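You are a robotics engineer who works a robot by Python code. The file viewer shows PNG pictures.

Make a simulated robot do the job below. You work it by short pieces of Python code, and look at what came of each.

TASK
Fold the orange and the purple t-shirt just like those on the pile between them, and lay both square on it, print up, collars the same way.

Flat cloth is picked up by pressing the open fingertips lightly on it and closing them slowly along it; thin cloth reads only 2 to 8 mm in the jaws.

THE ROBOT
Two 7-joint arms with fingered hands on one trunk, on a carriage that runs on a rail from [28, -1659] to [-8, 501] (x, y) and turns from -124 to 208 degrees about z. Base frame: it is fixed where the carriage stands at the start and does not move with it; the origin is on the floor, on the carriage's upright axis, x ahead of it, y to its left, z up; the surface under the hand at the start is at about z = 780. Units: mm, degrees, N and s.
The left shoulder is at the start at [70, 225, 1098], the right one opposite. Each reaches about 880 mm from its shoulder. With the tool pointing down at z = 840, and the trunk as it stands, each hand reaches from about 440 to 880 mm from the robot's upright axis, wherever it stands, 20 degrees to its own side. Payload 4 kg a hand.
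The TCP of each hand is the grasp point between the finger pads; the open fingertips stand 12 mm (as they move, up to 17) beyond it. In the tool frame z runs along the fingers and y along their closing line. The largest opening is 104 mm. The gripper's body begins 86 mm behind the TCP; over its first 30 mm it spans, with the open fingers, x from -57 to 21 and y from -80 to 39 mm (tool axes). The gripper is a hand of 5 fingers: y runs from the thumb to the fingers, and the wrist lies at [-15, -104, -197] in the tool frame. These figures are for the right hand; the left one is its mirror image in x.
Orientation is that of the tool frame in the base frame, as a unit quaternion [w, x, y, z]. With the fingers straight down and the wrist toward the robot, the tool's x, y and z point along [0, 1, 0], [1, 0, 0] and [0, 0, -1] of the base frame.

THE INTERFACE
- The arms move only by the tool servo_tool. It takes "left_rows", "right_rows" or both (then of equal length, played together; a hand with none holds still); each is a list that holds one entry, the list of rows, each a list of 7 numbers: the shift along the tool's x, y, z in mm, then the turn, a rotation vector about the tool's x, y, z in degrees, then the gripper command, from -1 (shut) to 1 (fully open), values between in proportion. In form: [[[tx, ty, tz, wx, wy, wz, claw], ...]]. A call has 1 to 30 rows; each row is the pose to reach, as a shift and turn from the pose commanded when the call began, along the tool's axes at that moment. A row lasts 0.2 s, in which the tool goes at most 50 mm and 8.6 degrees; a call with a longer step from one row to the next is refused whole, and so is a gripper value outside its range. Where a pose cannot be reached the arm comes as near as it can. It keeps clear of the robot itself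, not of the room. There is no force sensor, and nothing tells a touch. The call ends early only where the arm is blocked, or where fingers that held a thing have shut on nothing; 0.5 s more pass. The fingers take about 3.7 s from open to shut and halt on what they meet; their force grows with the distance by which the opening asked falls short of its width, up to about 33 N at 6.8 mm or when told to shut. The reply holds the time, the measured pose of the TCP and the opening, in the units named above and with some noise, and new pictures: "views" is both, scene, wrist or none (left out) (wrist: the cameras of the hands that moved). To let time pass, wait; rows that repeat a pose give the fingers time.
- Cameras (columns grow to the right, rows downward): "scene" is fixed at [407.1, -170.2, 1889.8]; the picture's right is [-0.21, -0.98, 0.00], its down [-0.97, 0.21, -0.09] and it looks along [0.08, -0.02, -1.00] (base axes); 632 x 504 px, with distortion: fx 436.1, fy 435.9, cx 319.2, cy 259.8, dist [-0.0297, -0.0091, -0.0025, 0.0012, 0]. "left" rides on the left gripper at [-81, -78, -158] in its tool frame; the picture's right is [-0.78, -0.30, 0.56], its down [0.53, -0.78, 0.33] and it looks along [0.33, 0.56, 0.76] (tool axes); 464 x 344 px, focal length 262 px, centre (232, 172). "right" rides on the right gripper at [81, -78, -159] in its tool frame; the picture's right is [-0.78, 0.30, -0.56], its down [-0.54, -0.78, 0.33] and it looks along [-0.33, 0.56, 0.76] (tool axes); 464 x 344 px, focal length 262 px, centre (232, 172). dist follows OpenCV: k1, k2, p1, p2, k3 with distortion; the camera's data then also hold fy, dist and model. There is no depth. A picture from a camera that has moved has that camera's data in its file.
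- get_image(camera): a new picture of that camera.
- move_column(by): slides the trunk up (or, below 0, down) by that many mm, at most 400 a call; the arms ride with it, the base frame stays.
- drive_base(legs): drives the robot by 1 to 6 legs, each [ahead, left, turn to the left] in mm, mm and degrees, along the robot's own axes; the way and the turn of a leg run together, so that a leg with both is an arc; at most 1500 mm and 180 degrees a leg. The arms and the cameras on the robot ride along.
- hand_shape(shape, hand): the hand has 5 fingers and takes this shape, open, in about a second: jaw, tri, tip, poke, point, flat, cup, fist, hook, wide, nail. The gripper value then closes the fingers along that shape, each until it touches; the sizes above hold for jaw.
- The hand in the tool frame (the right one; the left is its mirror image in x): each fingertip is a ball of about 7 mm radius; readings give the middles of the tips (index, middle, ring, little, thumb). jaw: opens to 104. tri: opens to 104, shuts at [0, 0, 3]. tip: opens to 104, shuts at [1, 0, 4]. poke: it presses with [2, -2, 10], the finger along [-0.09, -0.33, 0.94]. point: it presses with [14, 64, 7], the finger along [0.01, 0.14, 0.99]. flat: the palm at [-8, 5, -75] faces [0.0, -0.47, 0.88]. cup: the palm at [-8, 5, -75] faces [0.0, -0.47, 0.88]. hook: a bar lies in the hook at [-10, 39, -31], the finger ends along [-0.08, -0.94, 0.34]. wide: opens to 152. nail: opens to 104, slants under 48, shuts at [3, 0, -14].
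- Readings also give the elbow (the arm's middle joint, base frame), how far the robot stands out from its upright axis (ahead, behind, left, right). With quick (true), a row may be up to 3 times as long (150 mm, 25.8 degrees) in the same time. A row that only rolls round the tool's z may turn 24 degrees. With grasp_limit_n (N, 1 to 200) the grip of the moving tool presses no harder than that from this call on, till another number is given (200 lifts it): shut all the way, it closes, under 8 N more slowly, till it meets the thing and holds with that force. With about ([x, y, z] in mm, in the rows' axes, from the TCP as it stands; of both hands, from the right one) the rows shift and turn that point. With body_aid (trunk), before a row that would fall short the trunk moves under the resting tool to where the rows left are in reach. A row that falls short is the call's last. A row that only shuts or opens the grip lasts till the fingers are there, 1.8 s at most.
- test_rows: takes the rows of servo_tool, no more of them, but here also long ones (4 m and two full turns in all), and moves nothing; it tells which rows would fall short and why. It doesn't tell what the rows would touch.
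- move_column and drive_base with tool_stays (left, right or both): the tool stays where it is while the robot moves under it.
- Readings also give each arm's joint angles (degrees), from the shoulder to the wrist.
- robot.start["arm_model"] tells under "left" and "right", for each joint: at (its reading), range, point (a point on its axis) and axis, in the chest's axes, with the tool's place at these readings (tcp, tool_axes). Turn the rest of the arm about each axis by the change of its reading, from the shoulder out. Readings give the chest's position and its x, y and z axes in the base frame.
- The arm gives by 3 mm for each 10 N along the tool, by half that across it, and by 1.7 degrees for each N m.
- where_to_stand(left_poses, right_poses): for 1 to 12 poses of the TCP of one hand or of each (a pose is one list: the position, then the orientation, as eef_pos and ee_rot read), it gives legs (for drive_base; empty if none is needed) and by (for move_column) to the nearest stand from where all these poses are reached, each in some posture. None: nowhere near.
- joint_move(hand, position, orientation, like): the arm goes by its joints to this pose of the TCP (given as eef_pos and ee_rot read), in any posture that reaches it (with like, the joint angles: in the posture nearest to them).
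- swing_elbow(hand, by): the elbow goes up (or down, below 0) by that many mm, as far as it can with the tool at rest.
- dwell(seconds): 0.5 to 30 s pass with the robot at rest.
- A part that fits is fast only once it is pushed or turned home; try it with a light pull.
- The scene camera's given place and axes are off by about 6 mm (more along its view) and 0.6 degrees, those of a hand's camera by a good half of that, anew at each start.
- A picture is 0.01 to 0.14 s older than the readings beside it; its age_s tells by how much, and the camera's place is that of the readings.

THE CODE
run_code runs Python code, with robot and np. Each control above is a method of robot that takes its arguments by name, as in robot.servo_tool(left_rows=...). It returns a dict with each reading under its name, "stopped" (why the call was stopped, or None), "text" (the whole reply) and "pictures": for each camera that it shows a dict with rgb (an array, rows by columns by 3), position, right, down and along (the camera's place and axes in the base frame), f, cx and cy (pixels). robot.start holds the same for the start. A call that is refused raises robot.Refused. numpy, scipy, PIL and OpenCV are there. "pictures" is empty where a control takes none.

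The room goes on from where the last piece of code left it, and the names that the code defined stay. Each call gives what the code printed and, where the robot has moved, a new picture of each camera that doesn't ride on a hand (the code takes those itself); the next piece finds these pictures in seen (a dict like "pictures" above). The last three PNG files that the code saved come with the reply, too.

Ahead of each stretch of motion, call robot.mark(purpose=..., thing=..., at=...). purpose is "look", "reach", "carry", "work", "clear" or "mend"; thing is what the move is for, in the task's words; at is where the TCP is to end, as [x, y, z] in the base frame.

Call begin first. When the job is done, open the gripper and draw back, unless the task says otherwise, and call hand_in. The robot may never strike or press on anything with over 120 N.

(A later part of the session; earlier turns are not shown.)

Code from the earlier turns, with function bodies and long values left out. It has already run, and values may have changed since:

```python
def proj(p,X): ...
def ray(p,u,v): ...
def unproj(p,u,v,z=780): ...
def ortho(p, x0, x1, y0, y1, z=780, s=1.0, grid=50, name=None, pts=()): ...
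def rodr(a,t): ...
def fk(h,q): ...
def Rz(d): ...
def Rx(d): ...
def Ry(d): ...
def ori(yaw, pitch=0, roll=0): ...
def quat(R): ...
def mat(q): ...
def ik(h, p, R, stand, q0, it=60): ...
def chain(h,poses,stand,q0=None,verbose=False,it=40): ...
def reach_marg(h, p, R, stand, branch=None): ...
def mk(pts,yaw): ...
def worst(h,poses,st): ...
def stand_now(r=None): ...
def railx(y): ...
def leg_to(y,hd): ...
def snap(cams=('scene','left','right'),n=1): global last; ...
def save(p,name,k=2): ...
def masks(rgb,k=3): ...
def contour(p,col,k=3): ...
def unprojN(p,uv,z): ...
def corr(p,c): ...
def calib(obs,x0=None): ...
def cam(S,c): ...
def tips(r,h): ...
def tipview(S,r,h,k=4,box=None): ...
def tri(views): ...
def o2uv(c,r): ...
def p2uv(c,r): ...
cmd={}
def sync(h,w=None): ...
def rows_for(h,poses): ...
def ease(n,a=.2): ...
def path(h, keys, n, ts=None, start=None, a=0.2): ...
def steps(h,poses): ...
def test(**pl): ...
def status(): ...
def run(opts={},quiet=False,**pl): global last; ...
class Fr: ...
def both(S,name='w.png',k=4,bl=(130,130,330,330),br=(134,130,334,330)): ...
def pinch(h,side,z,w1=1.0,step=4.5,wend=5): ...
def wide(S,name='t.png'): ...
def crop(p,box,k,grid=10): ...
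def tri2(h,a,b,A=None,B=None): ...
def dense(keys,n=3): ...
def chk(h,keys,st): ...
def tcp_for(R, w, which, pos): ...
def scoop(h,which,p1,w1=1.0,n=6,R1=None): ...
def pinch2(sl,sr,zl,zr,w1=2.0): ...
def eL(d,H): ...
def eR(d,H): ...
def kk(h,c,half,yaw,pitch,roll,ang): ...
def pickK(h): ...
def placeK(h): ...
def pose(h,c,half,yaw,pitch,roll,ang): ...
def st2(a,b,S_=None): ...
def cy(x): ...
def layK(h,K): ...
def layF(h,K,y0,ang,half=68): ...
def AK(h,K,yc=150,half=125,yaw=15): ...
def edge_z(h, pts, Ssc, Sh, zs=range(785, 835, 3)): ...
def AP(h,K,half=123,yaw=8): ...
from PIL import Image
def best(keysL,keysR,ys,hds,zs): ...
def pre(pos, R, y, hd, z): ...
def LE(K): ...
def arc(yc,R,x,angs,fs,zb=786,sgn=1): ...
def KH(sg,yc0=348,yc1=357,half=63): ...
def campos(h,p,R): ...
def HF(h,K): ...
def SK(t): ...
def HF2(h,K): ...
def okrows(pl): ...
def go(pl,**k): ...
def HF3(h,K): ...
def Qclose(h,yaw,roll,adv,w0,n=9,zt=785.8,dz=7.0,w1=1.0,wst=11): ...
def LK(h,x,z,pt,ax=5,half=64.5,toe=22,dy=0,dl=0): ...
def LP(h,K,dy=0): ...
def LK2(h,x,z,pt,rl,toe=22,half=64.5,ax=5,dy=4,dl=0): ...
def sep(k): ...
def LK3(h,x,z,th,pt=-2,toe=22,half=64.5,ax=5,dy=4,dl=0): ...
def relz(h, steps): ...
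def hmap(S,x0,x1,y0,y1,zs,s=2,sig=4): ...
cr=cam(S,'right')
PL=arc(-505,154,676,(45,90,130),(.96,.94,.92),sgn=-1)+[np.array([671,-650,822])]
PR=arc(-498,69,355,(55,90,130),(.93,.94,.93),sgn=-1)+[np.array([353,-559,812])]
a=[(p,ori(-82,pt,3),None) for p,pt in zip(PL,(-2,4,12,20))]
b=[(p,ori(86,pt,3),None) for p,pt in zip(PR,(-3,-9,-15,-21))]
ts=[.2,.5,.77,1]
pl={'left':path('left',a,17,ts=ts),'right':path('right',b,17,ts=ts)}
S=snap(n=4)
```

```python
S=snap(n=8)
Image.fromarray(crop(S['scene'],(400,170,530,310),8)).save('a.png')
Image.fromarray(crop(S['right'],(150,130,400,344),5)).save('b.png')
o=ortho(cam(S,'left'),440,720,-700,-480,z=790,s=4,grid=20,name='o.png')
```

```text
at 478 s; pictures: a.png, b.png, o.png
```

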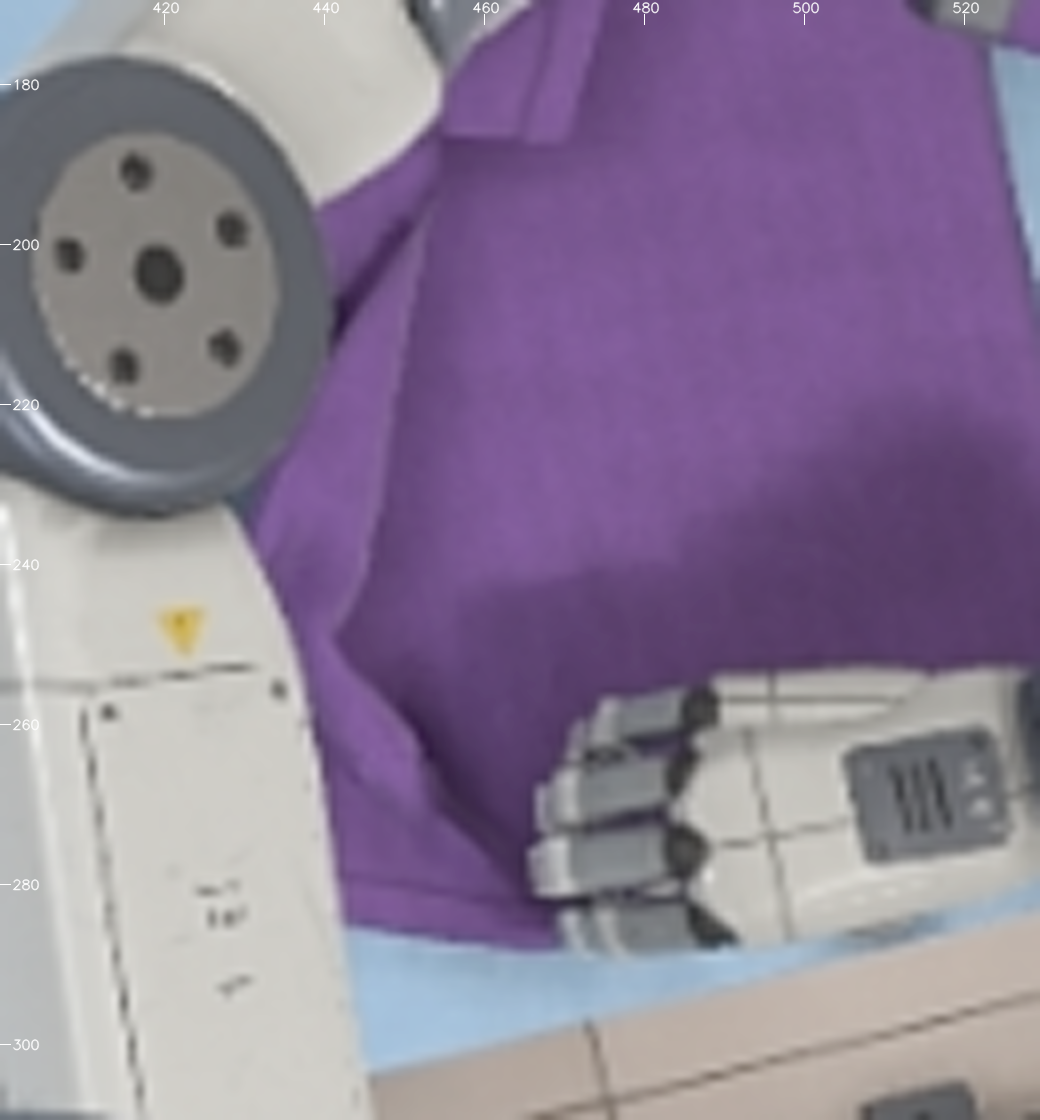

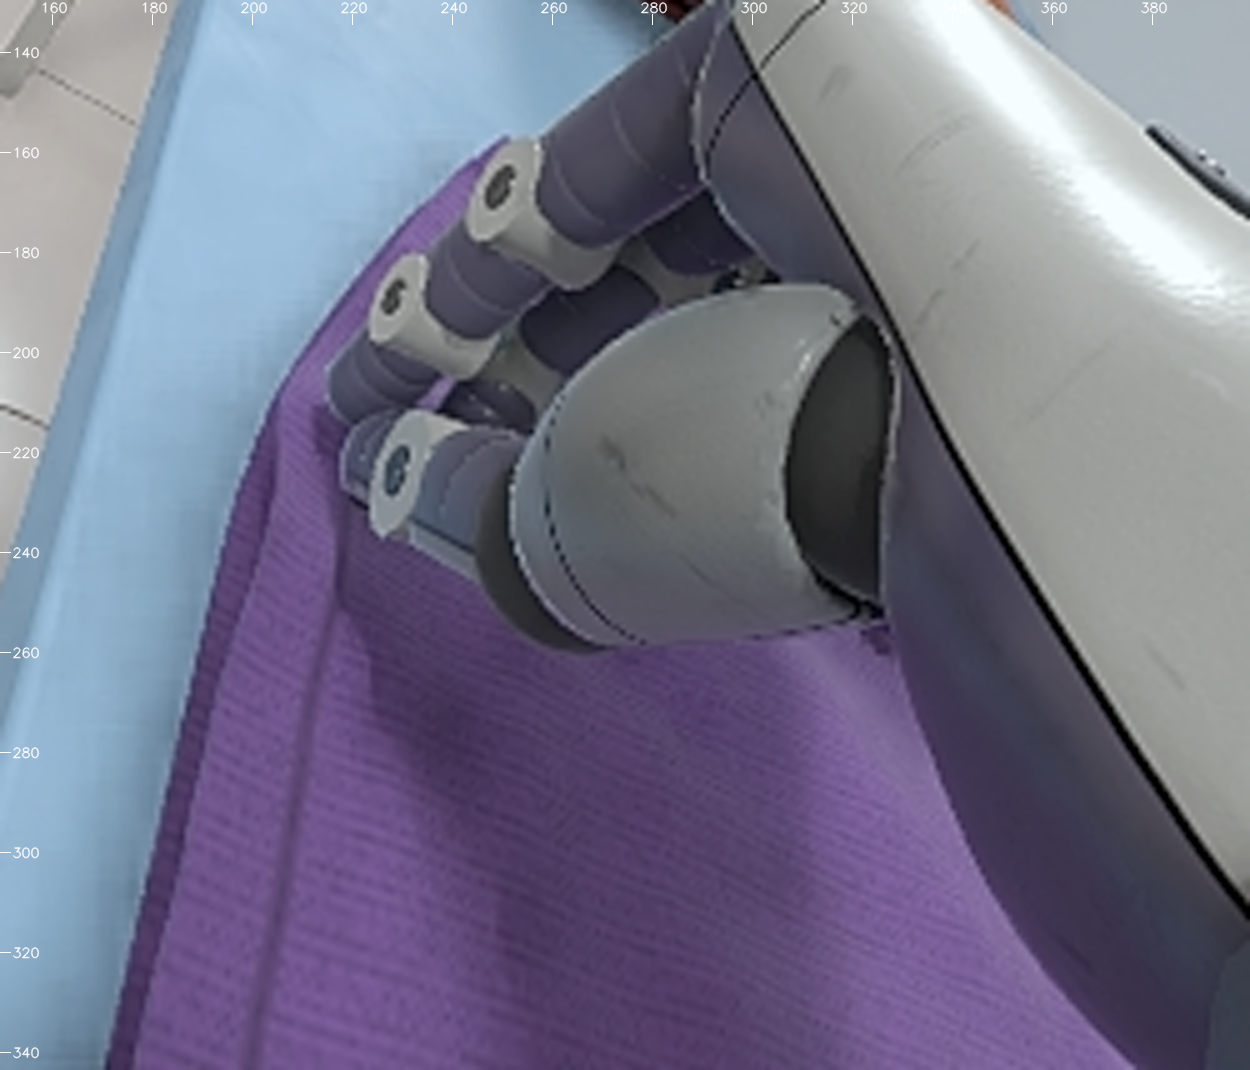

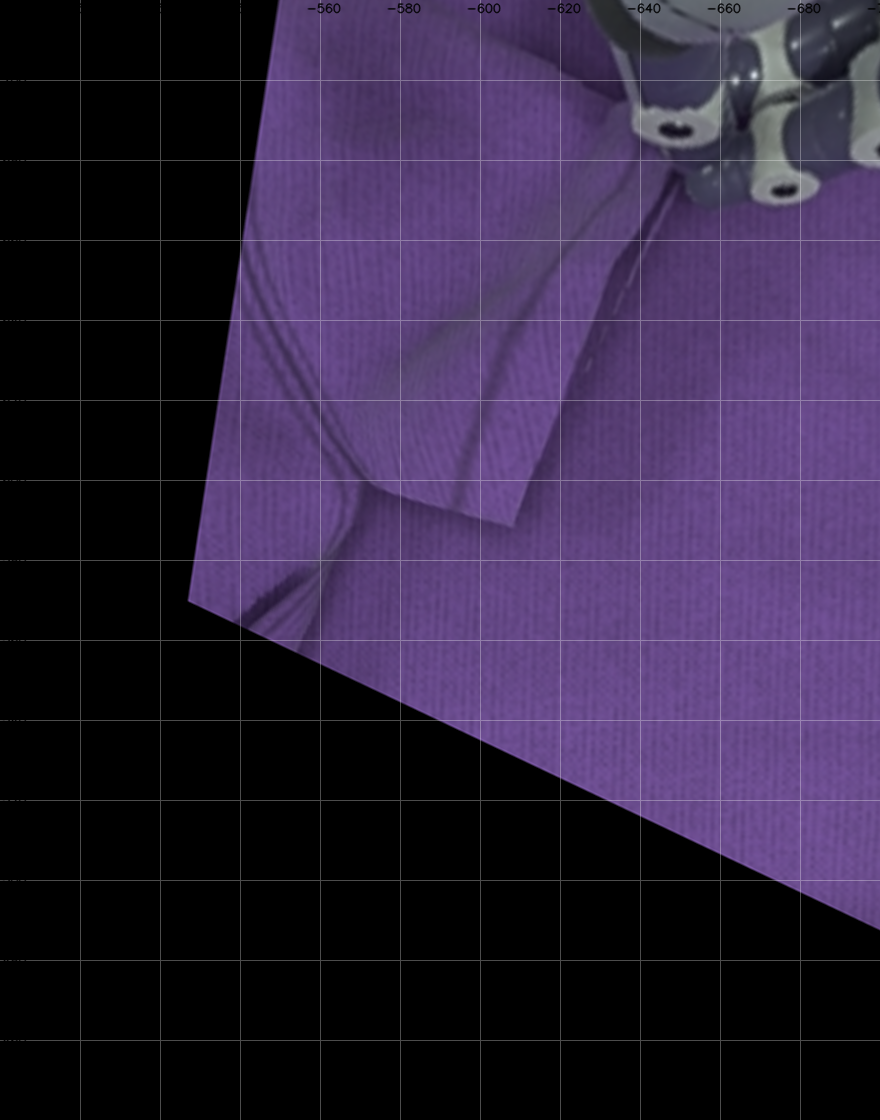

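```python
PLb=arc(-505,154,676,(130,90,50,22),(.92,.94,.96,.97),sgn=-1)
PLb[0][0]=672; PLb[1][0]=674
a=[(p,ori(-82,pt,3),None) for p,pt in zip(PLb,(12,4,-2,-2))]
p,R,w=cmd['right']
b=[(p+[0,-2,14],R,18),(p+[2,8,42],ori(86,-17,3),28),((358,-490,862),ori(86,-7,3),28),((360,-446,848),ori(86,0.5,3),28)]
pl={'left':path('left',a,15,ts=[.25,.52,.8,1]),'right':path('right',b,15,ts=[.2,.38,.7,1])}
robot.mark(purpose='mend',thing='purple t-shirt, left hem corner: grip anew',at=[360,-446,848])
go(pl)
S=snap(n=4); wide(S)
o=ortho(cam(S,'scene'),300,860,-900,-380,z=785,s=1.8,name='o.png')
b=ortho(cam(S,'right'),310,450,-560,-380,z=784,s=5,grid=20,name='b.png')
```

```text
left [675.6, -366.0, 841.3] err [-0.4  0.5 -0.7] [ 0.2 -0.3 -0. ] w 4.4 q [92.1, 81.5, -107.1, 89.9, 123.0, -47.9, -60.9]
right [360.0, -445.4, 848.0] err [0.  0.6 0. ] [ 0.1  0.1 -0. ] w 26.4 q [74.3, -4.0, -89.7, 98.3, 87.5, -59.0, -16.5]
t 481.8 stopped None chest [8.3, -492.0, 1121.2]
at 482 s; pictures: scene, t.png, o.png, b.png
```

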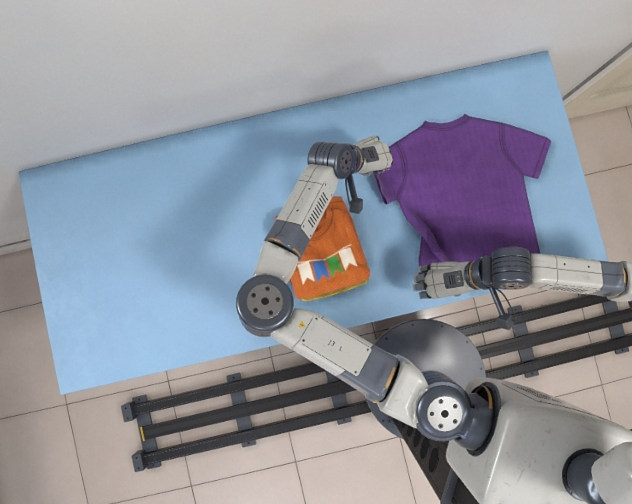

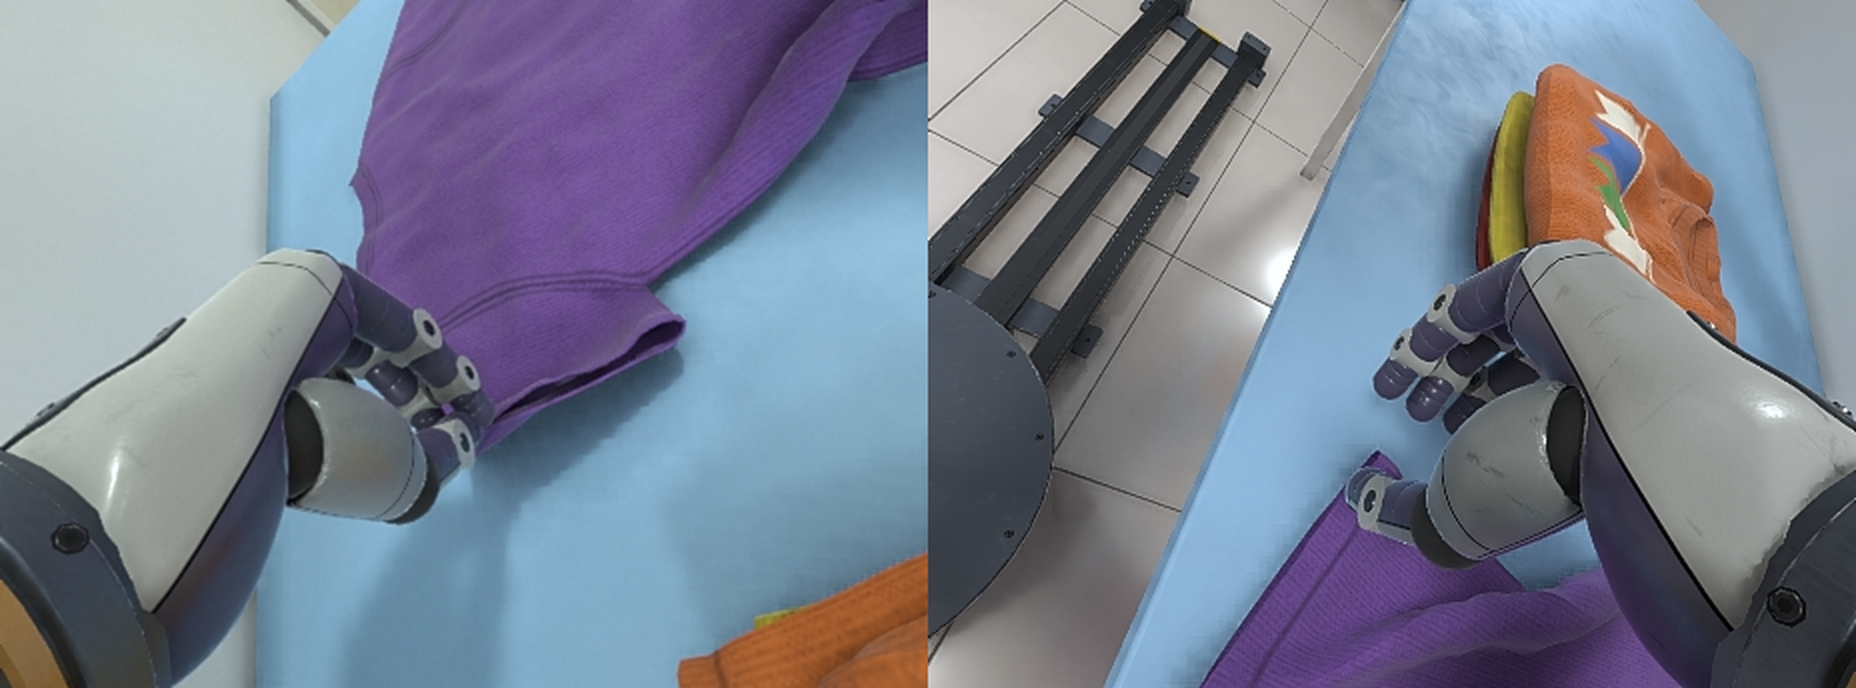

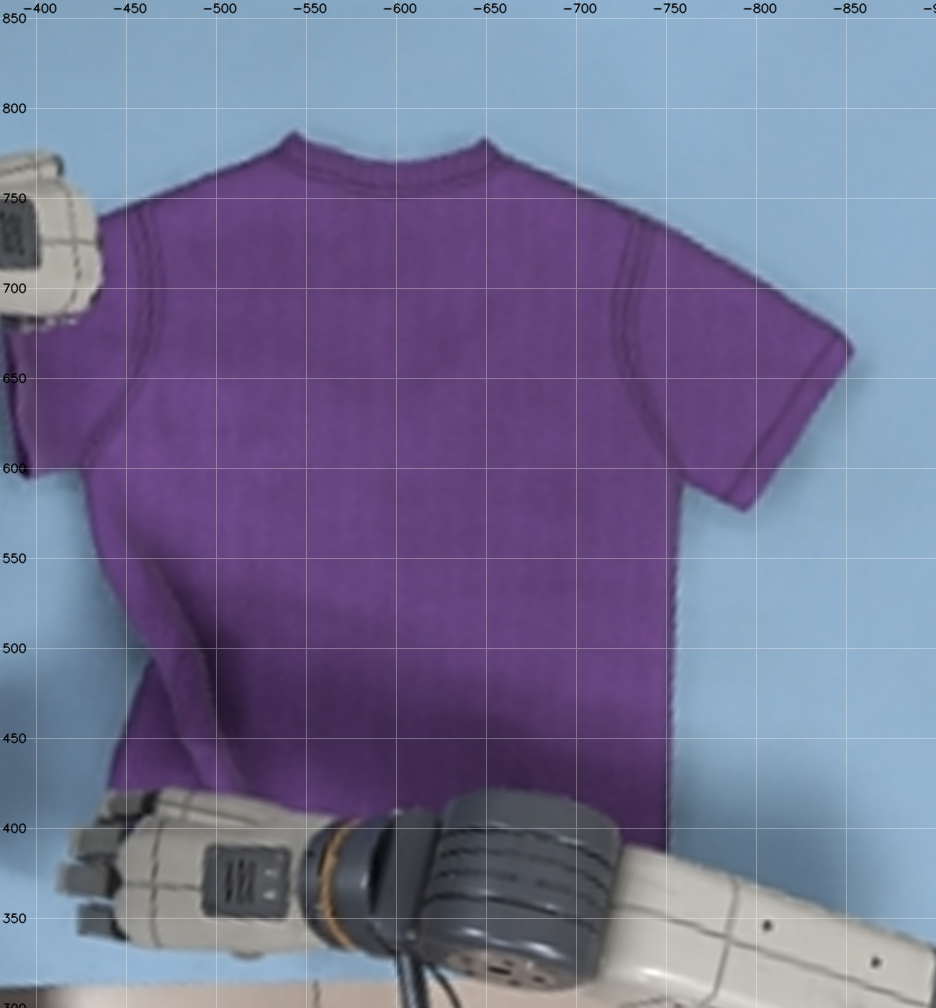

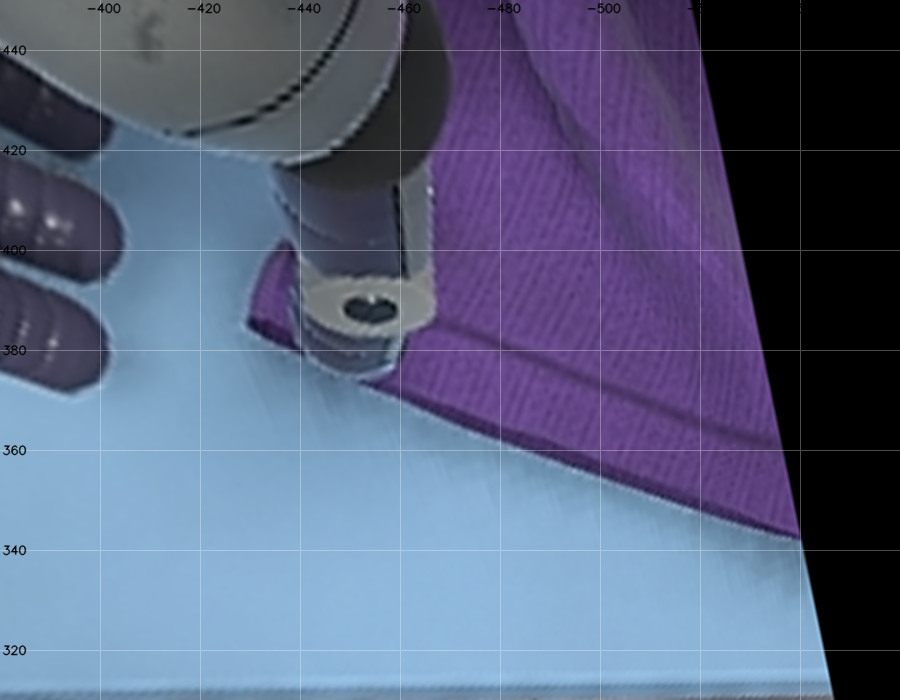

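```python
RR=ori(72,1.0,3); pR=np.array([395,-448.5,791.0])
robot.mark(purpose='mend',thing='purple t-shirt, left hem corner: grip anew',at=[395,-448.5,791])
if go({'right':path('right',[(pR+[-3,0,22],RR,32),(pR,RR,32)],6,ts=[.65,1])}):
    S=snap(('right',),n=1); A_=S['right']['rgb']
    a=pinch('right',0,791.0,1.0); a=a+[a[-1]]
    a+=path('right',[((385,-443,804),ori(77,0,3),None),((356,-434,808),ori(86,0,3),None)],6,start=a[-1])
    go({'right':a})
    S=snap(n=3)
    Image.fromarray(np.hstack([A_,S['right']['rgb']])).resize((1856,688),Image.LANCZOS).save('t.png')
    o=ortho(cam(S,'scene'),300,860,-900,-380,z=785,s=1.8,name='o.png')
```

```text
left [675.2, -366.5, 842.0] err [-0.8 -0.   0. ] [ 0.2 -0.3 -0. ] w 4.4 q [92.2, 81.5, -107.0, 90.0, 122.8, -48.0, -60.8]
right [395.1, -448.0, 792.9] err [0.1 0.5 1.9] [ 0.1 -0.3 -0.1] w 31.0 q [68.4, -4.1, -92.5, 93.4, 74.3, -54.5, -5.2]
t 483.6 stopped None chest [7.8, -492.3, 1120.6]
left [675.6, -366.4, 841.6] err [-0.4  0.1 -0.4] [ 0.2 -0.3 -0. ] w 4.4 q [92.3, 81.5, -107.0, 90.0, 122.8, -48.0, -60.8]
right [356.1, -434.4, 808.0] err [ 0.1 -0.4  0. ] [ 0.1 -0.1  0.2] w 4.2 q [68.6, -4.9, -91.6, 96.3, 82.3, -57.6, -17.9]
t 487.0 stopped None chest [8.4, -492.3, 1120.5]
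at 487 s; pictures: scene, t.png, o.png
```

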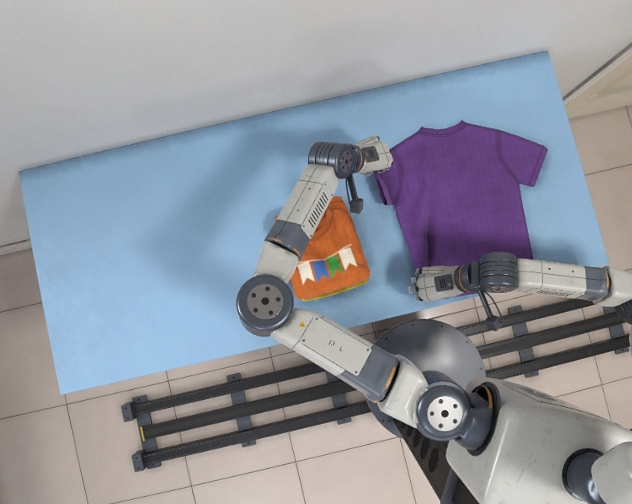

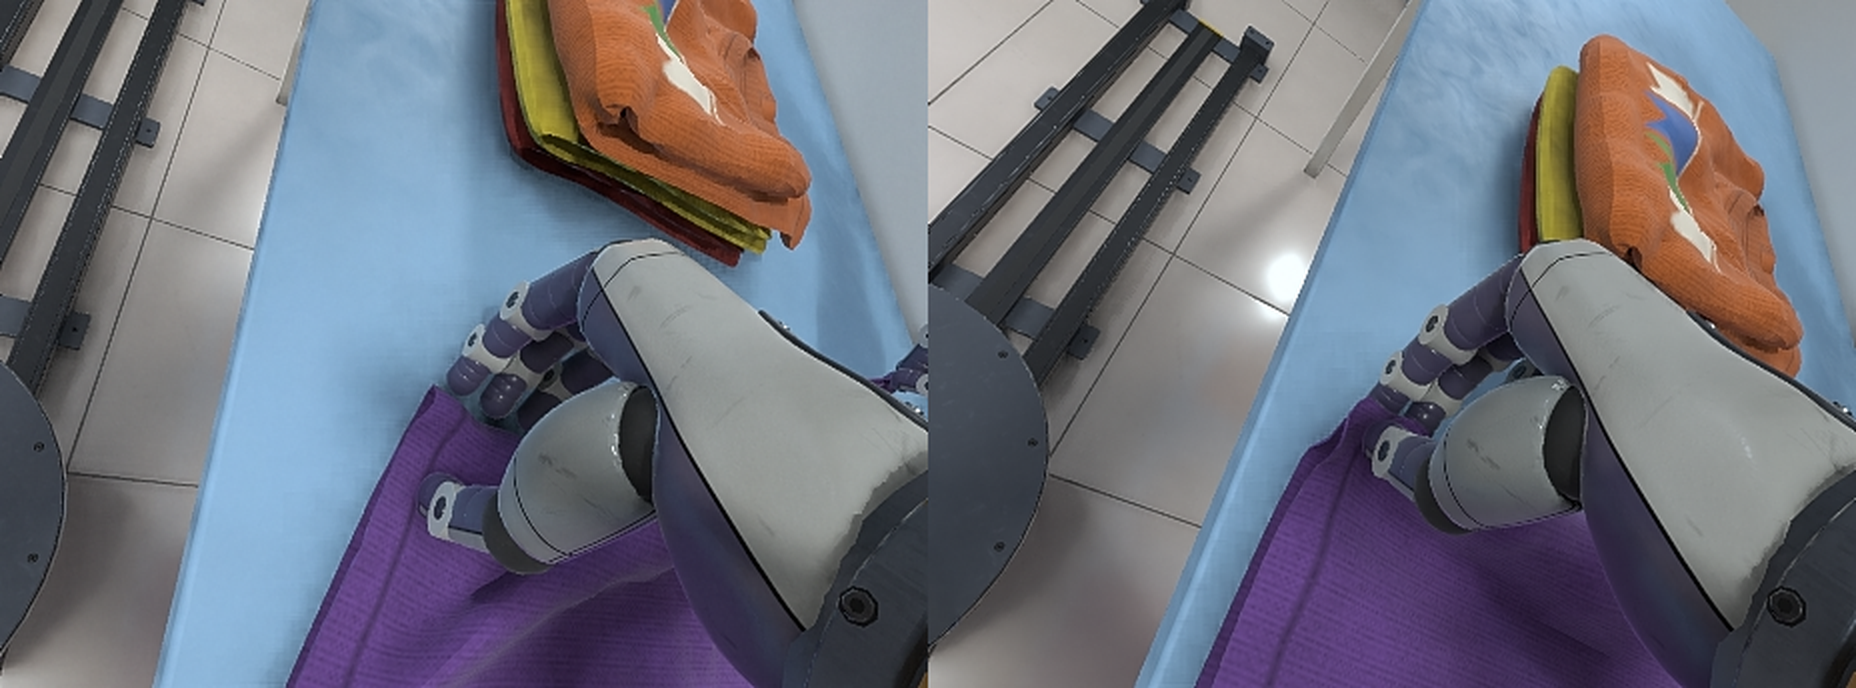

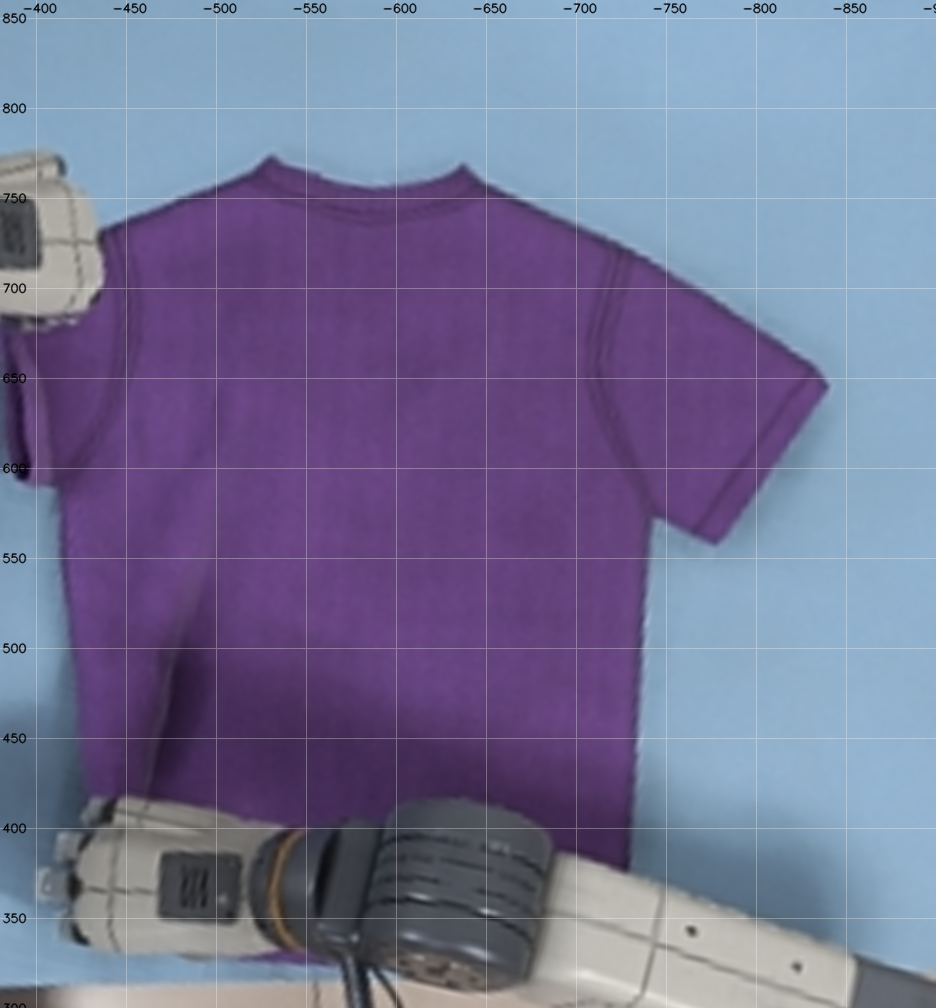

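```python
PL=arc(-493,154,665,(52,90,130),(.96,.95,.92),sgn=-1)+[np.array([653,-640,822])]
PR=arc(-477,62,345,(58,92,130),(.98,.99,.97),sgn=-1)+[np.array([342,-527,812])]
for p,x in zip(PL,(668,661,656)): p[0]=x
for p,x in zip(PR,(347,344,343)): p[0]=x
print(np.round(PL),np.round(PR))
a=[(p,ori(-84,pt,3),None) for p,pt in zip(PL,(-1,5,12,20))]
b=[(p,ori(86,pt,3),None) for p,pt in zip(PR,(-3,-9,-15,-21))]
pl={'left':path('left',a,16,ts=[.18,.47,.76,1]),'right':path('right',b,16,ts=[.17,.44,.74,1])}
robot.mark(purpose='work',thing='purple t-shirt, fold the left side in',at=[653,-640,822])
go(pl)
S=snap(n=4); wide(S)
o=ortho(cam(S,'scene'),300,860,-900,-380,z=790,s=1.8,name='o.png')
```

```text
[[ 668. -402.  902.]
 [ 661. -493.  932.]
 [ 656. -584.  895.]
 [ 653. -640.  822.]] [[ 347. -445.  838.]
 [ 344. -479.  847.]
 [ 343. -516.  832.]
 [ 342. -527.  812.]]
left [652.9, -640.3, 821.2] err [-0.1 -0.3 -0.8] [0.  0.1 0. ] w 4.4 q [95.4, 32.8, -113.7, 73.3, 103.7, -54.8, -18.9]
right [342.5, -526.7, 811.6] err [ 0.5  0.3 -0.4] [ 0.1 -0.1  0. ] w 4.0 q [56.0, 18.9, -81.3, 105.3, 99.1, -50.6, -46.9]
t 490.8 stopped None chest [8.4, -492.2, 1120.5]
at 491 s; pictures: scene, t.png, o.png
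```

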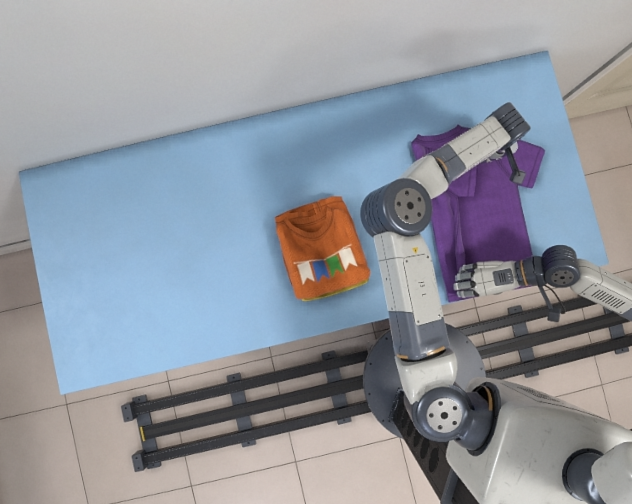

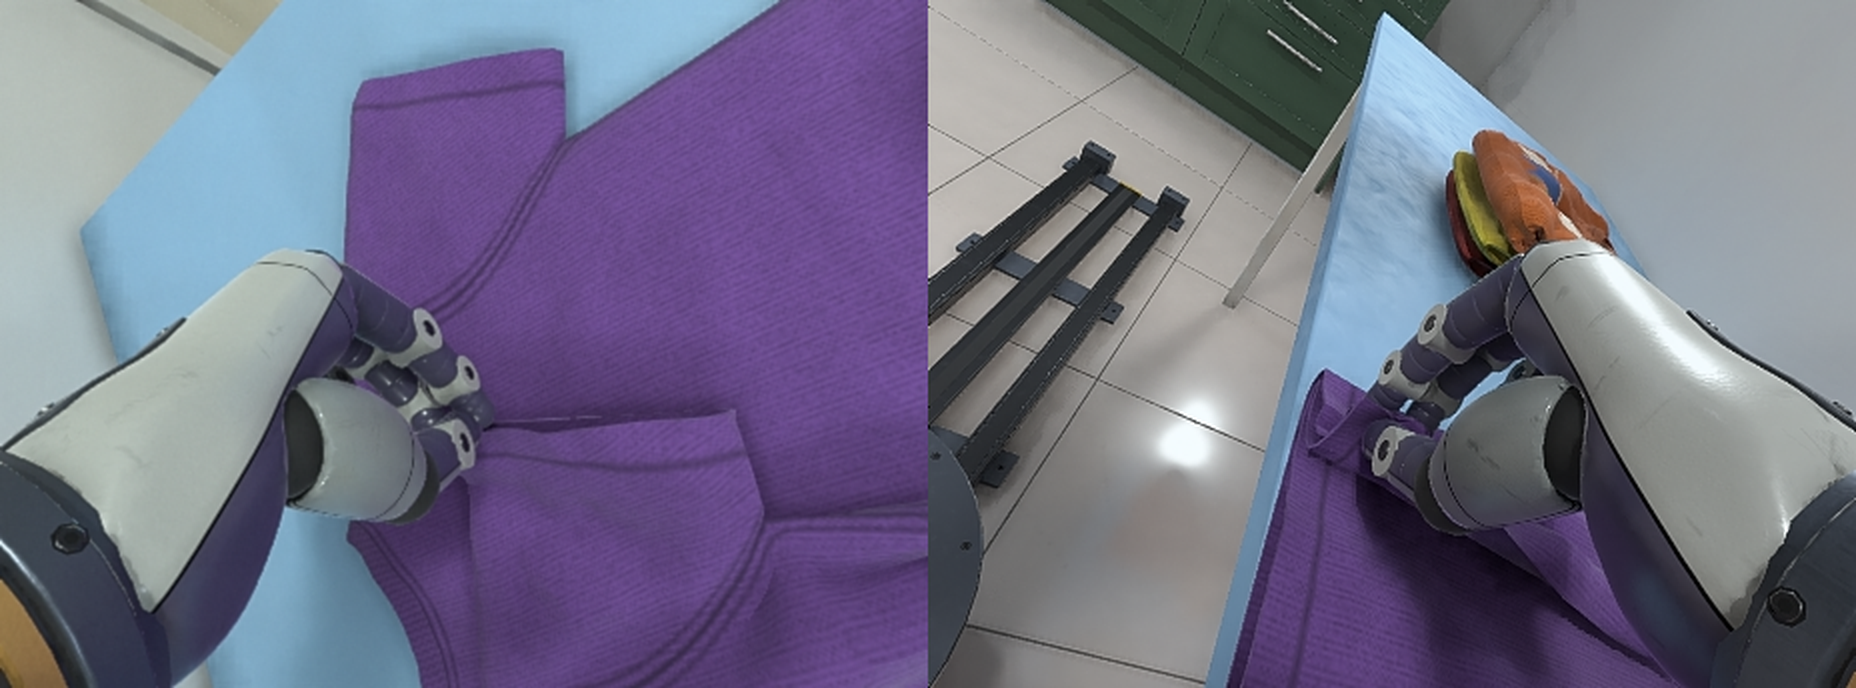

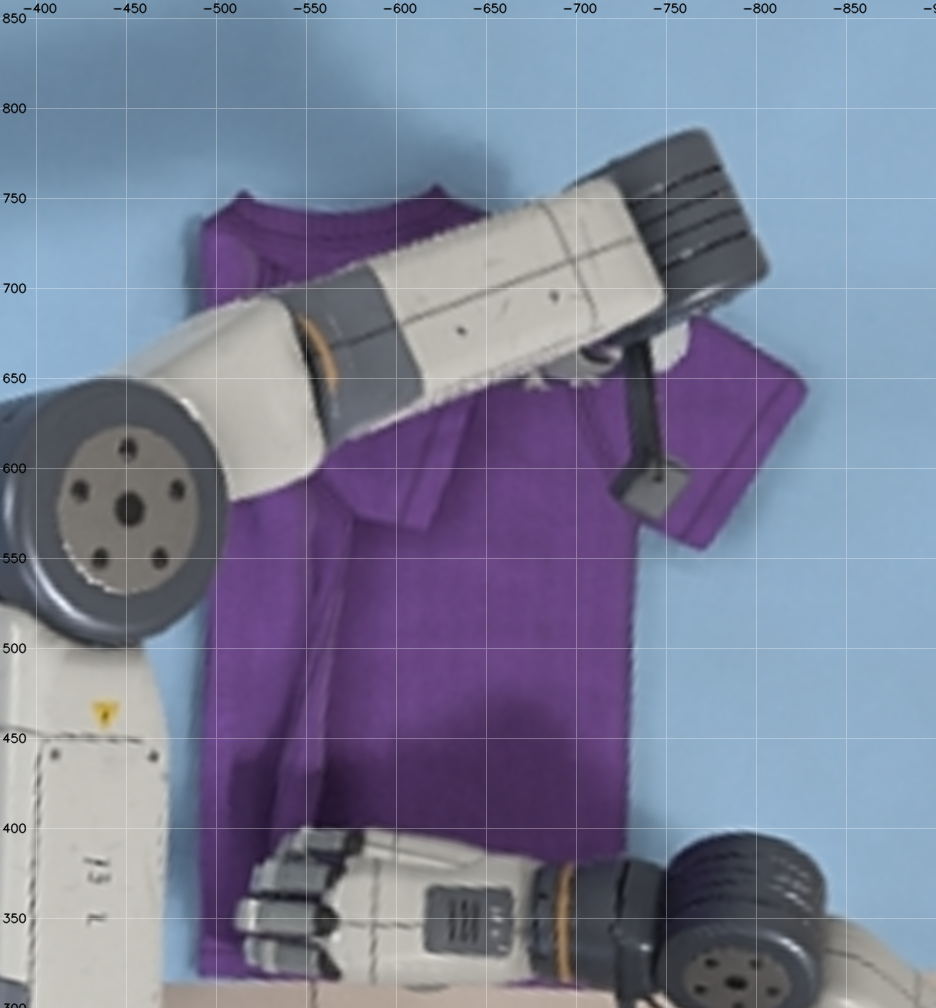

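```python
S=snap(n=8)
Image.fromarray(crop(S['scene'],(410,160,540,315),7)).save('a.png')
Image.fromarray(crop(S['right'],(150,150,400,344),5)).save('b.png')
o=ortho(cam(S,'left'),500,780,-720,-480,z=790,s=4,grid=20,name='o.png')
```

```text
at 491 s; pictures: a.png, b.png, o.png
```

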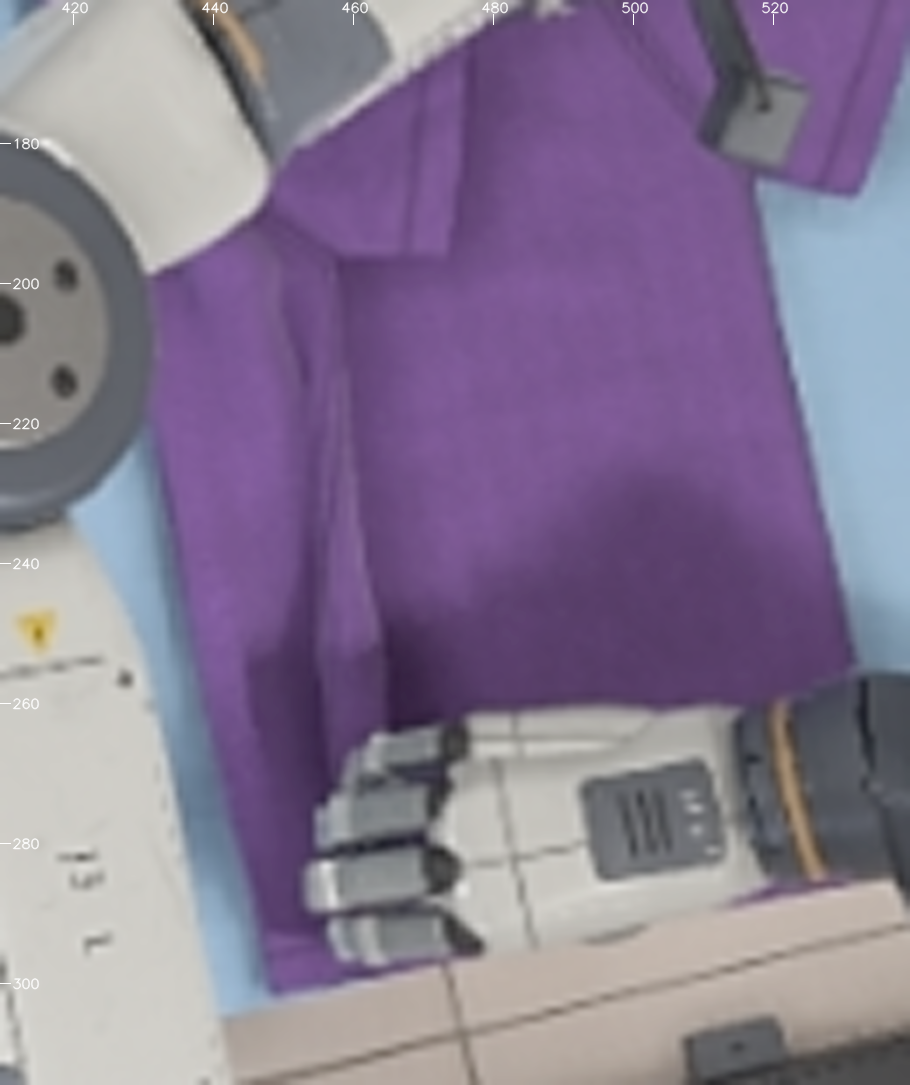

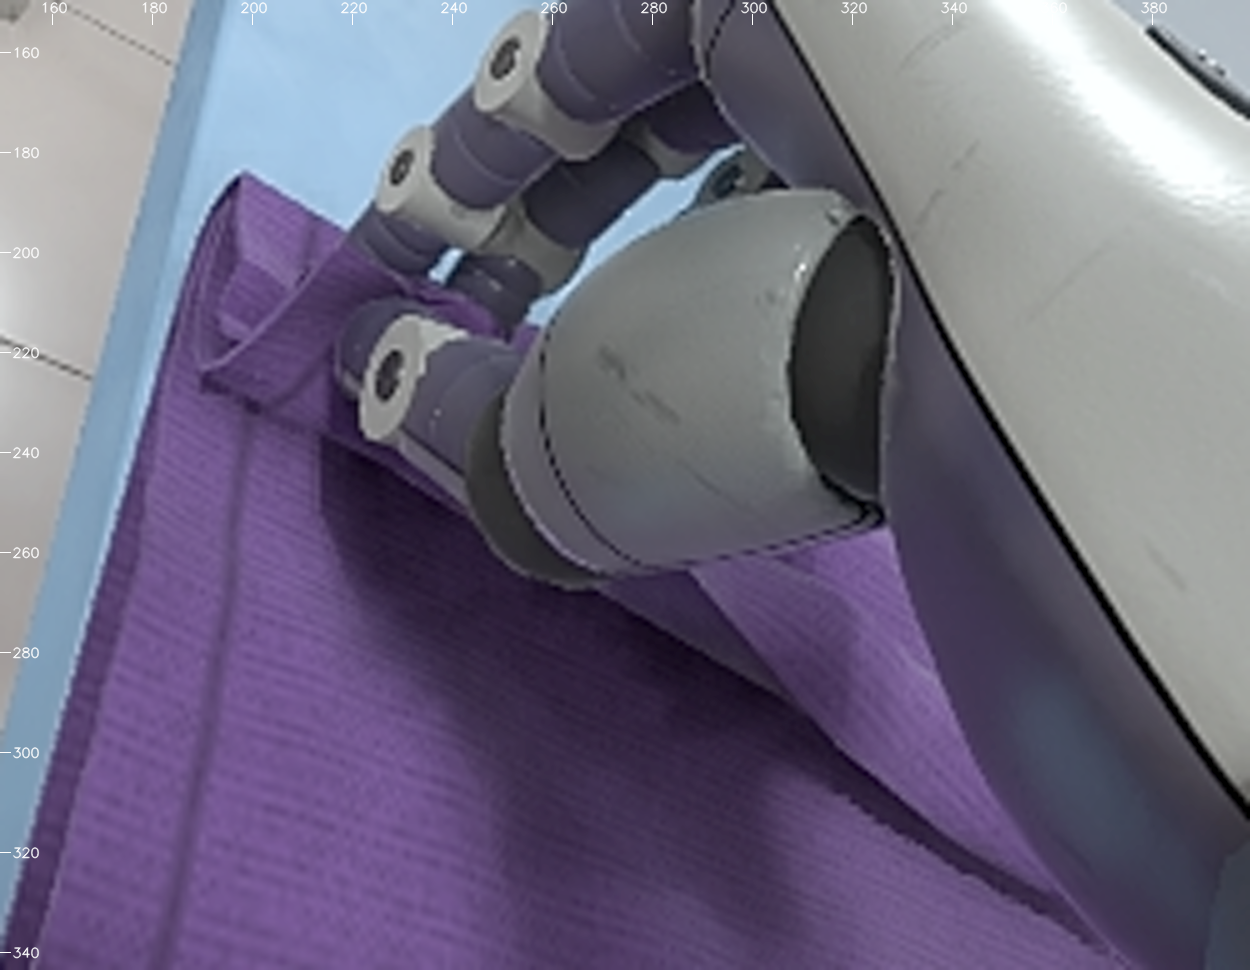

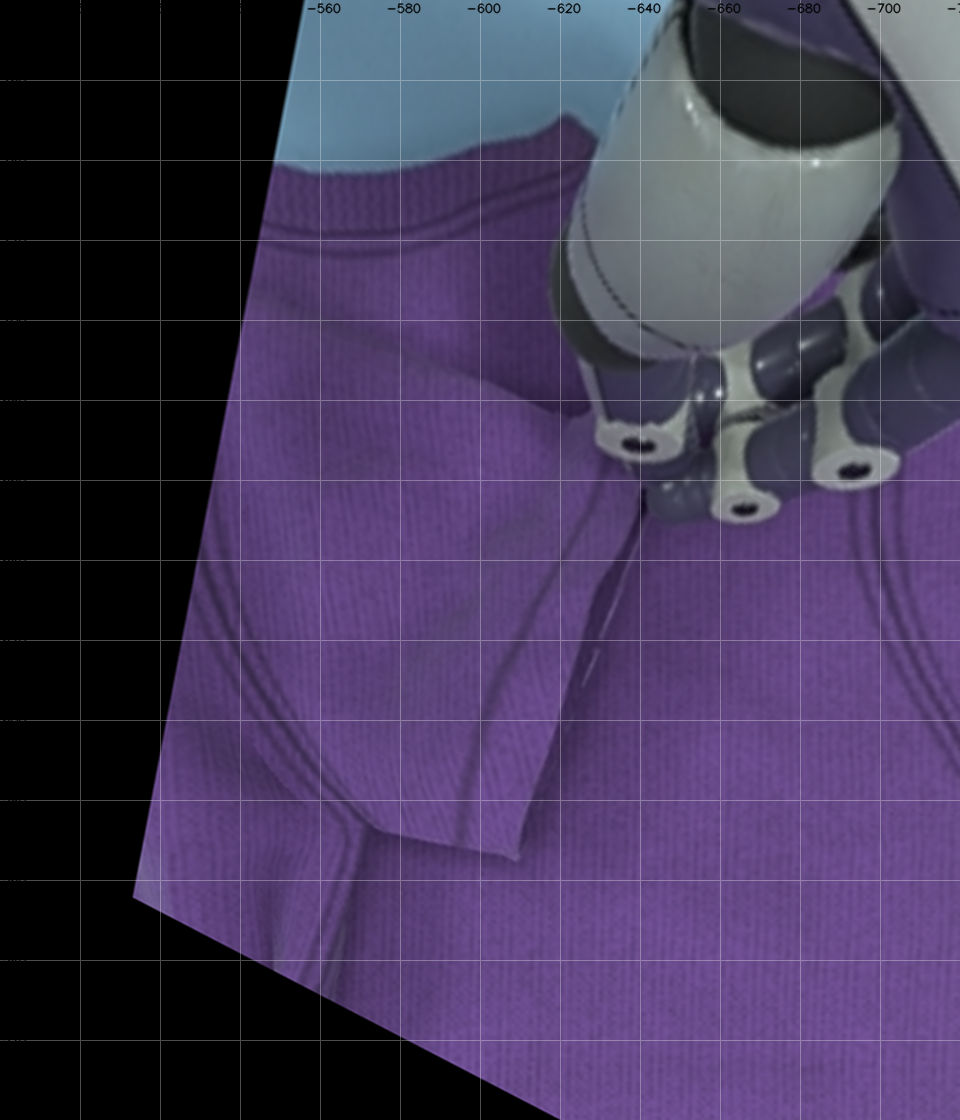

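```python
a=[((653,-590,878),ori(-84,14,3),None),((654,-530,922),ori(-84,10,3),None),((653,-578,884),ori(-84,15,3),None),((652,-621,822),ori(-84,21,3),None)]
b=[((342,-510,830),ori(86,-26,3),None),((343,-488,846),ori(86,-31,3),None),((343,-512,833),ori(86,-34,3),None),((343,-527,811),ori(86,-36,3),None)]
ts=[.23,.5,.75,1]
pl={'left':path('left',a,15,ts=ts),'right':path('right',b,15,ts=ts)}
robot.mark(purpose='mend',thing='purple t-shirt, left crease',at=[652,-621,822])
go(pl)
S=snap(n=4); wide(S)
o=ortho(cam(S,'scene'),290,860,-900,-380,z=790,s=1.8,name='o.png')
```

```text
left [652.3, -620.8, 821.9] err [ 0.3  0.2 -0.1] [-0.  -0.3 -0. ] w 4.4 q [96.4, 35.4, -114.6, 76.2, 102.7, -55.0, -18.5]
right [343.2, -526.9, 811.2] err [0.2 0.1 0.2] [-0.2 -0.   0. ] w 4.0 q [44.3, 20.8, -72.6, 101.0, 111.4, -51.9, -65.8]
t 494.5 stopped None chest [8.2, -492.3, 1120.3]
at 495 s; pictures: scene, t.png, o.png
```

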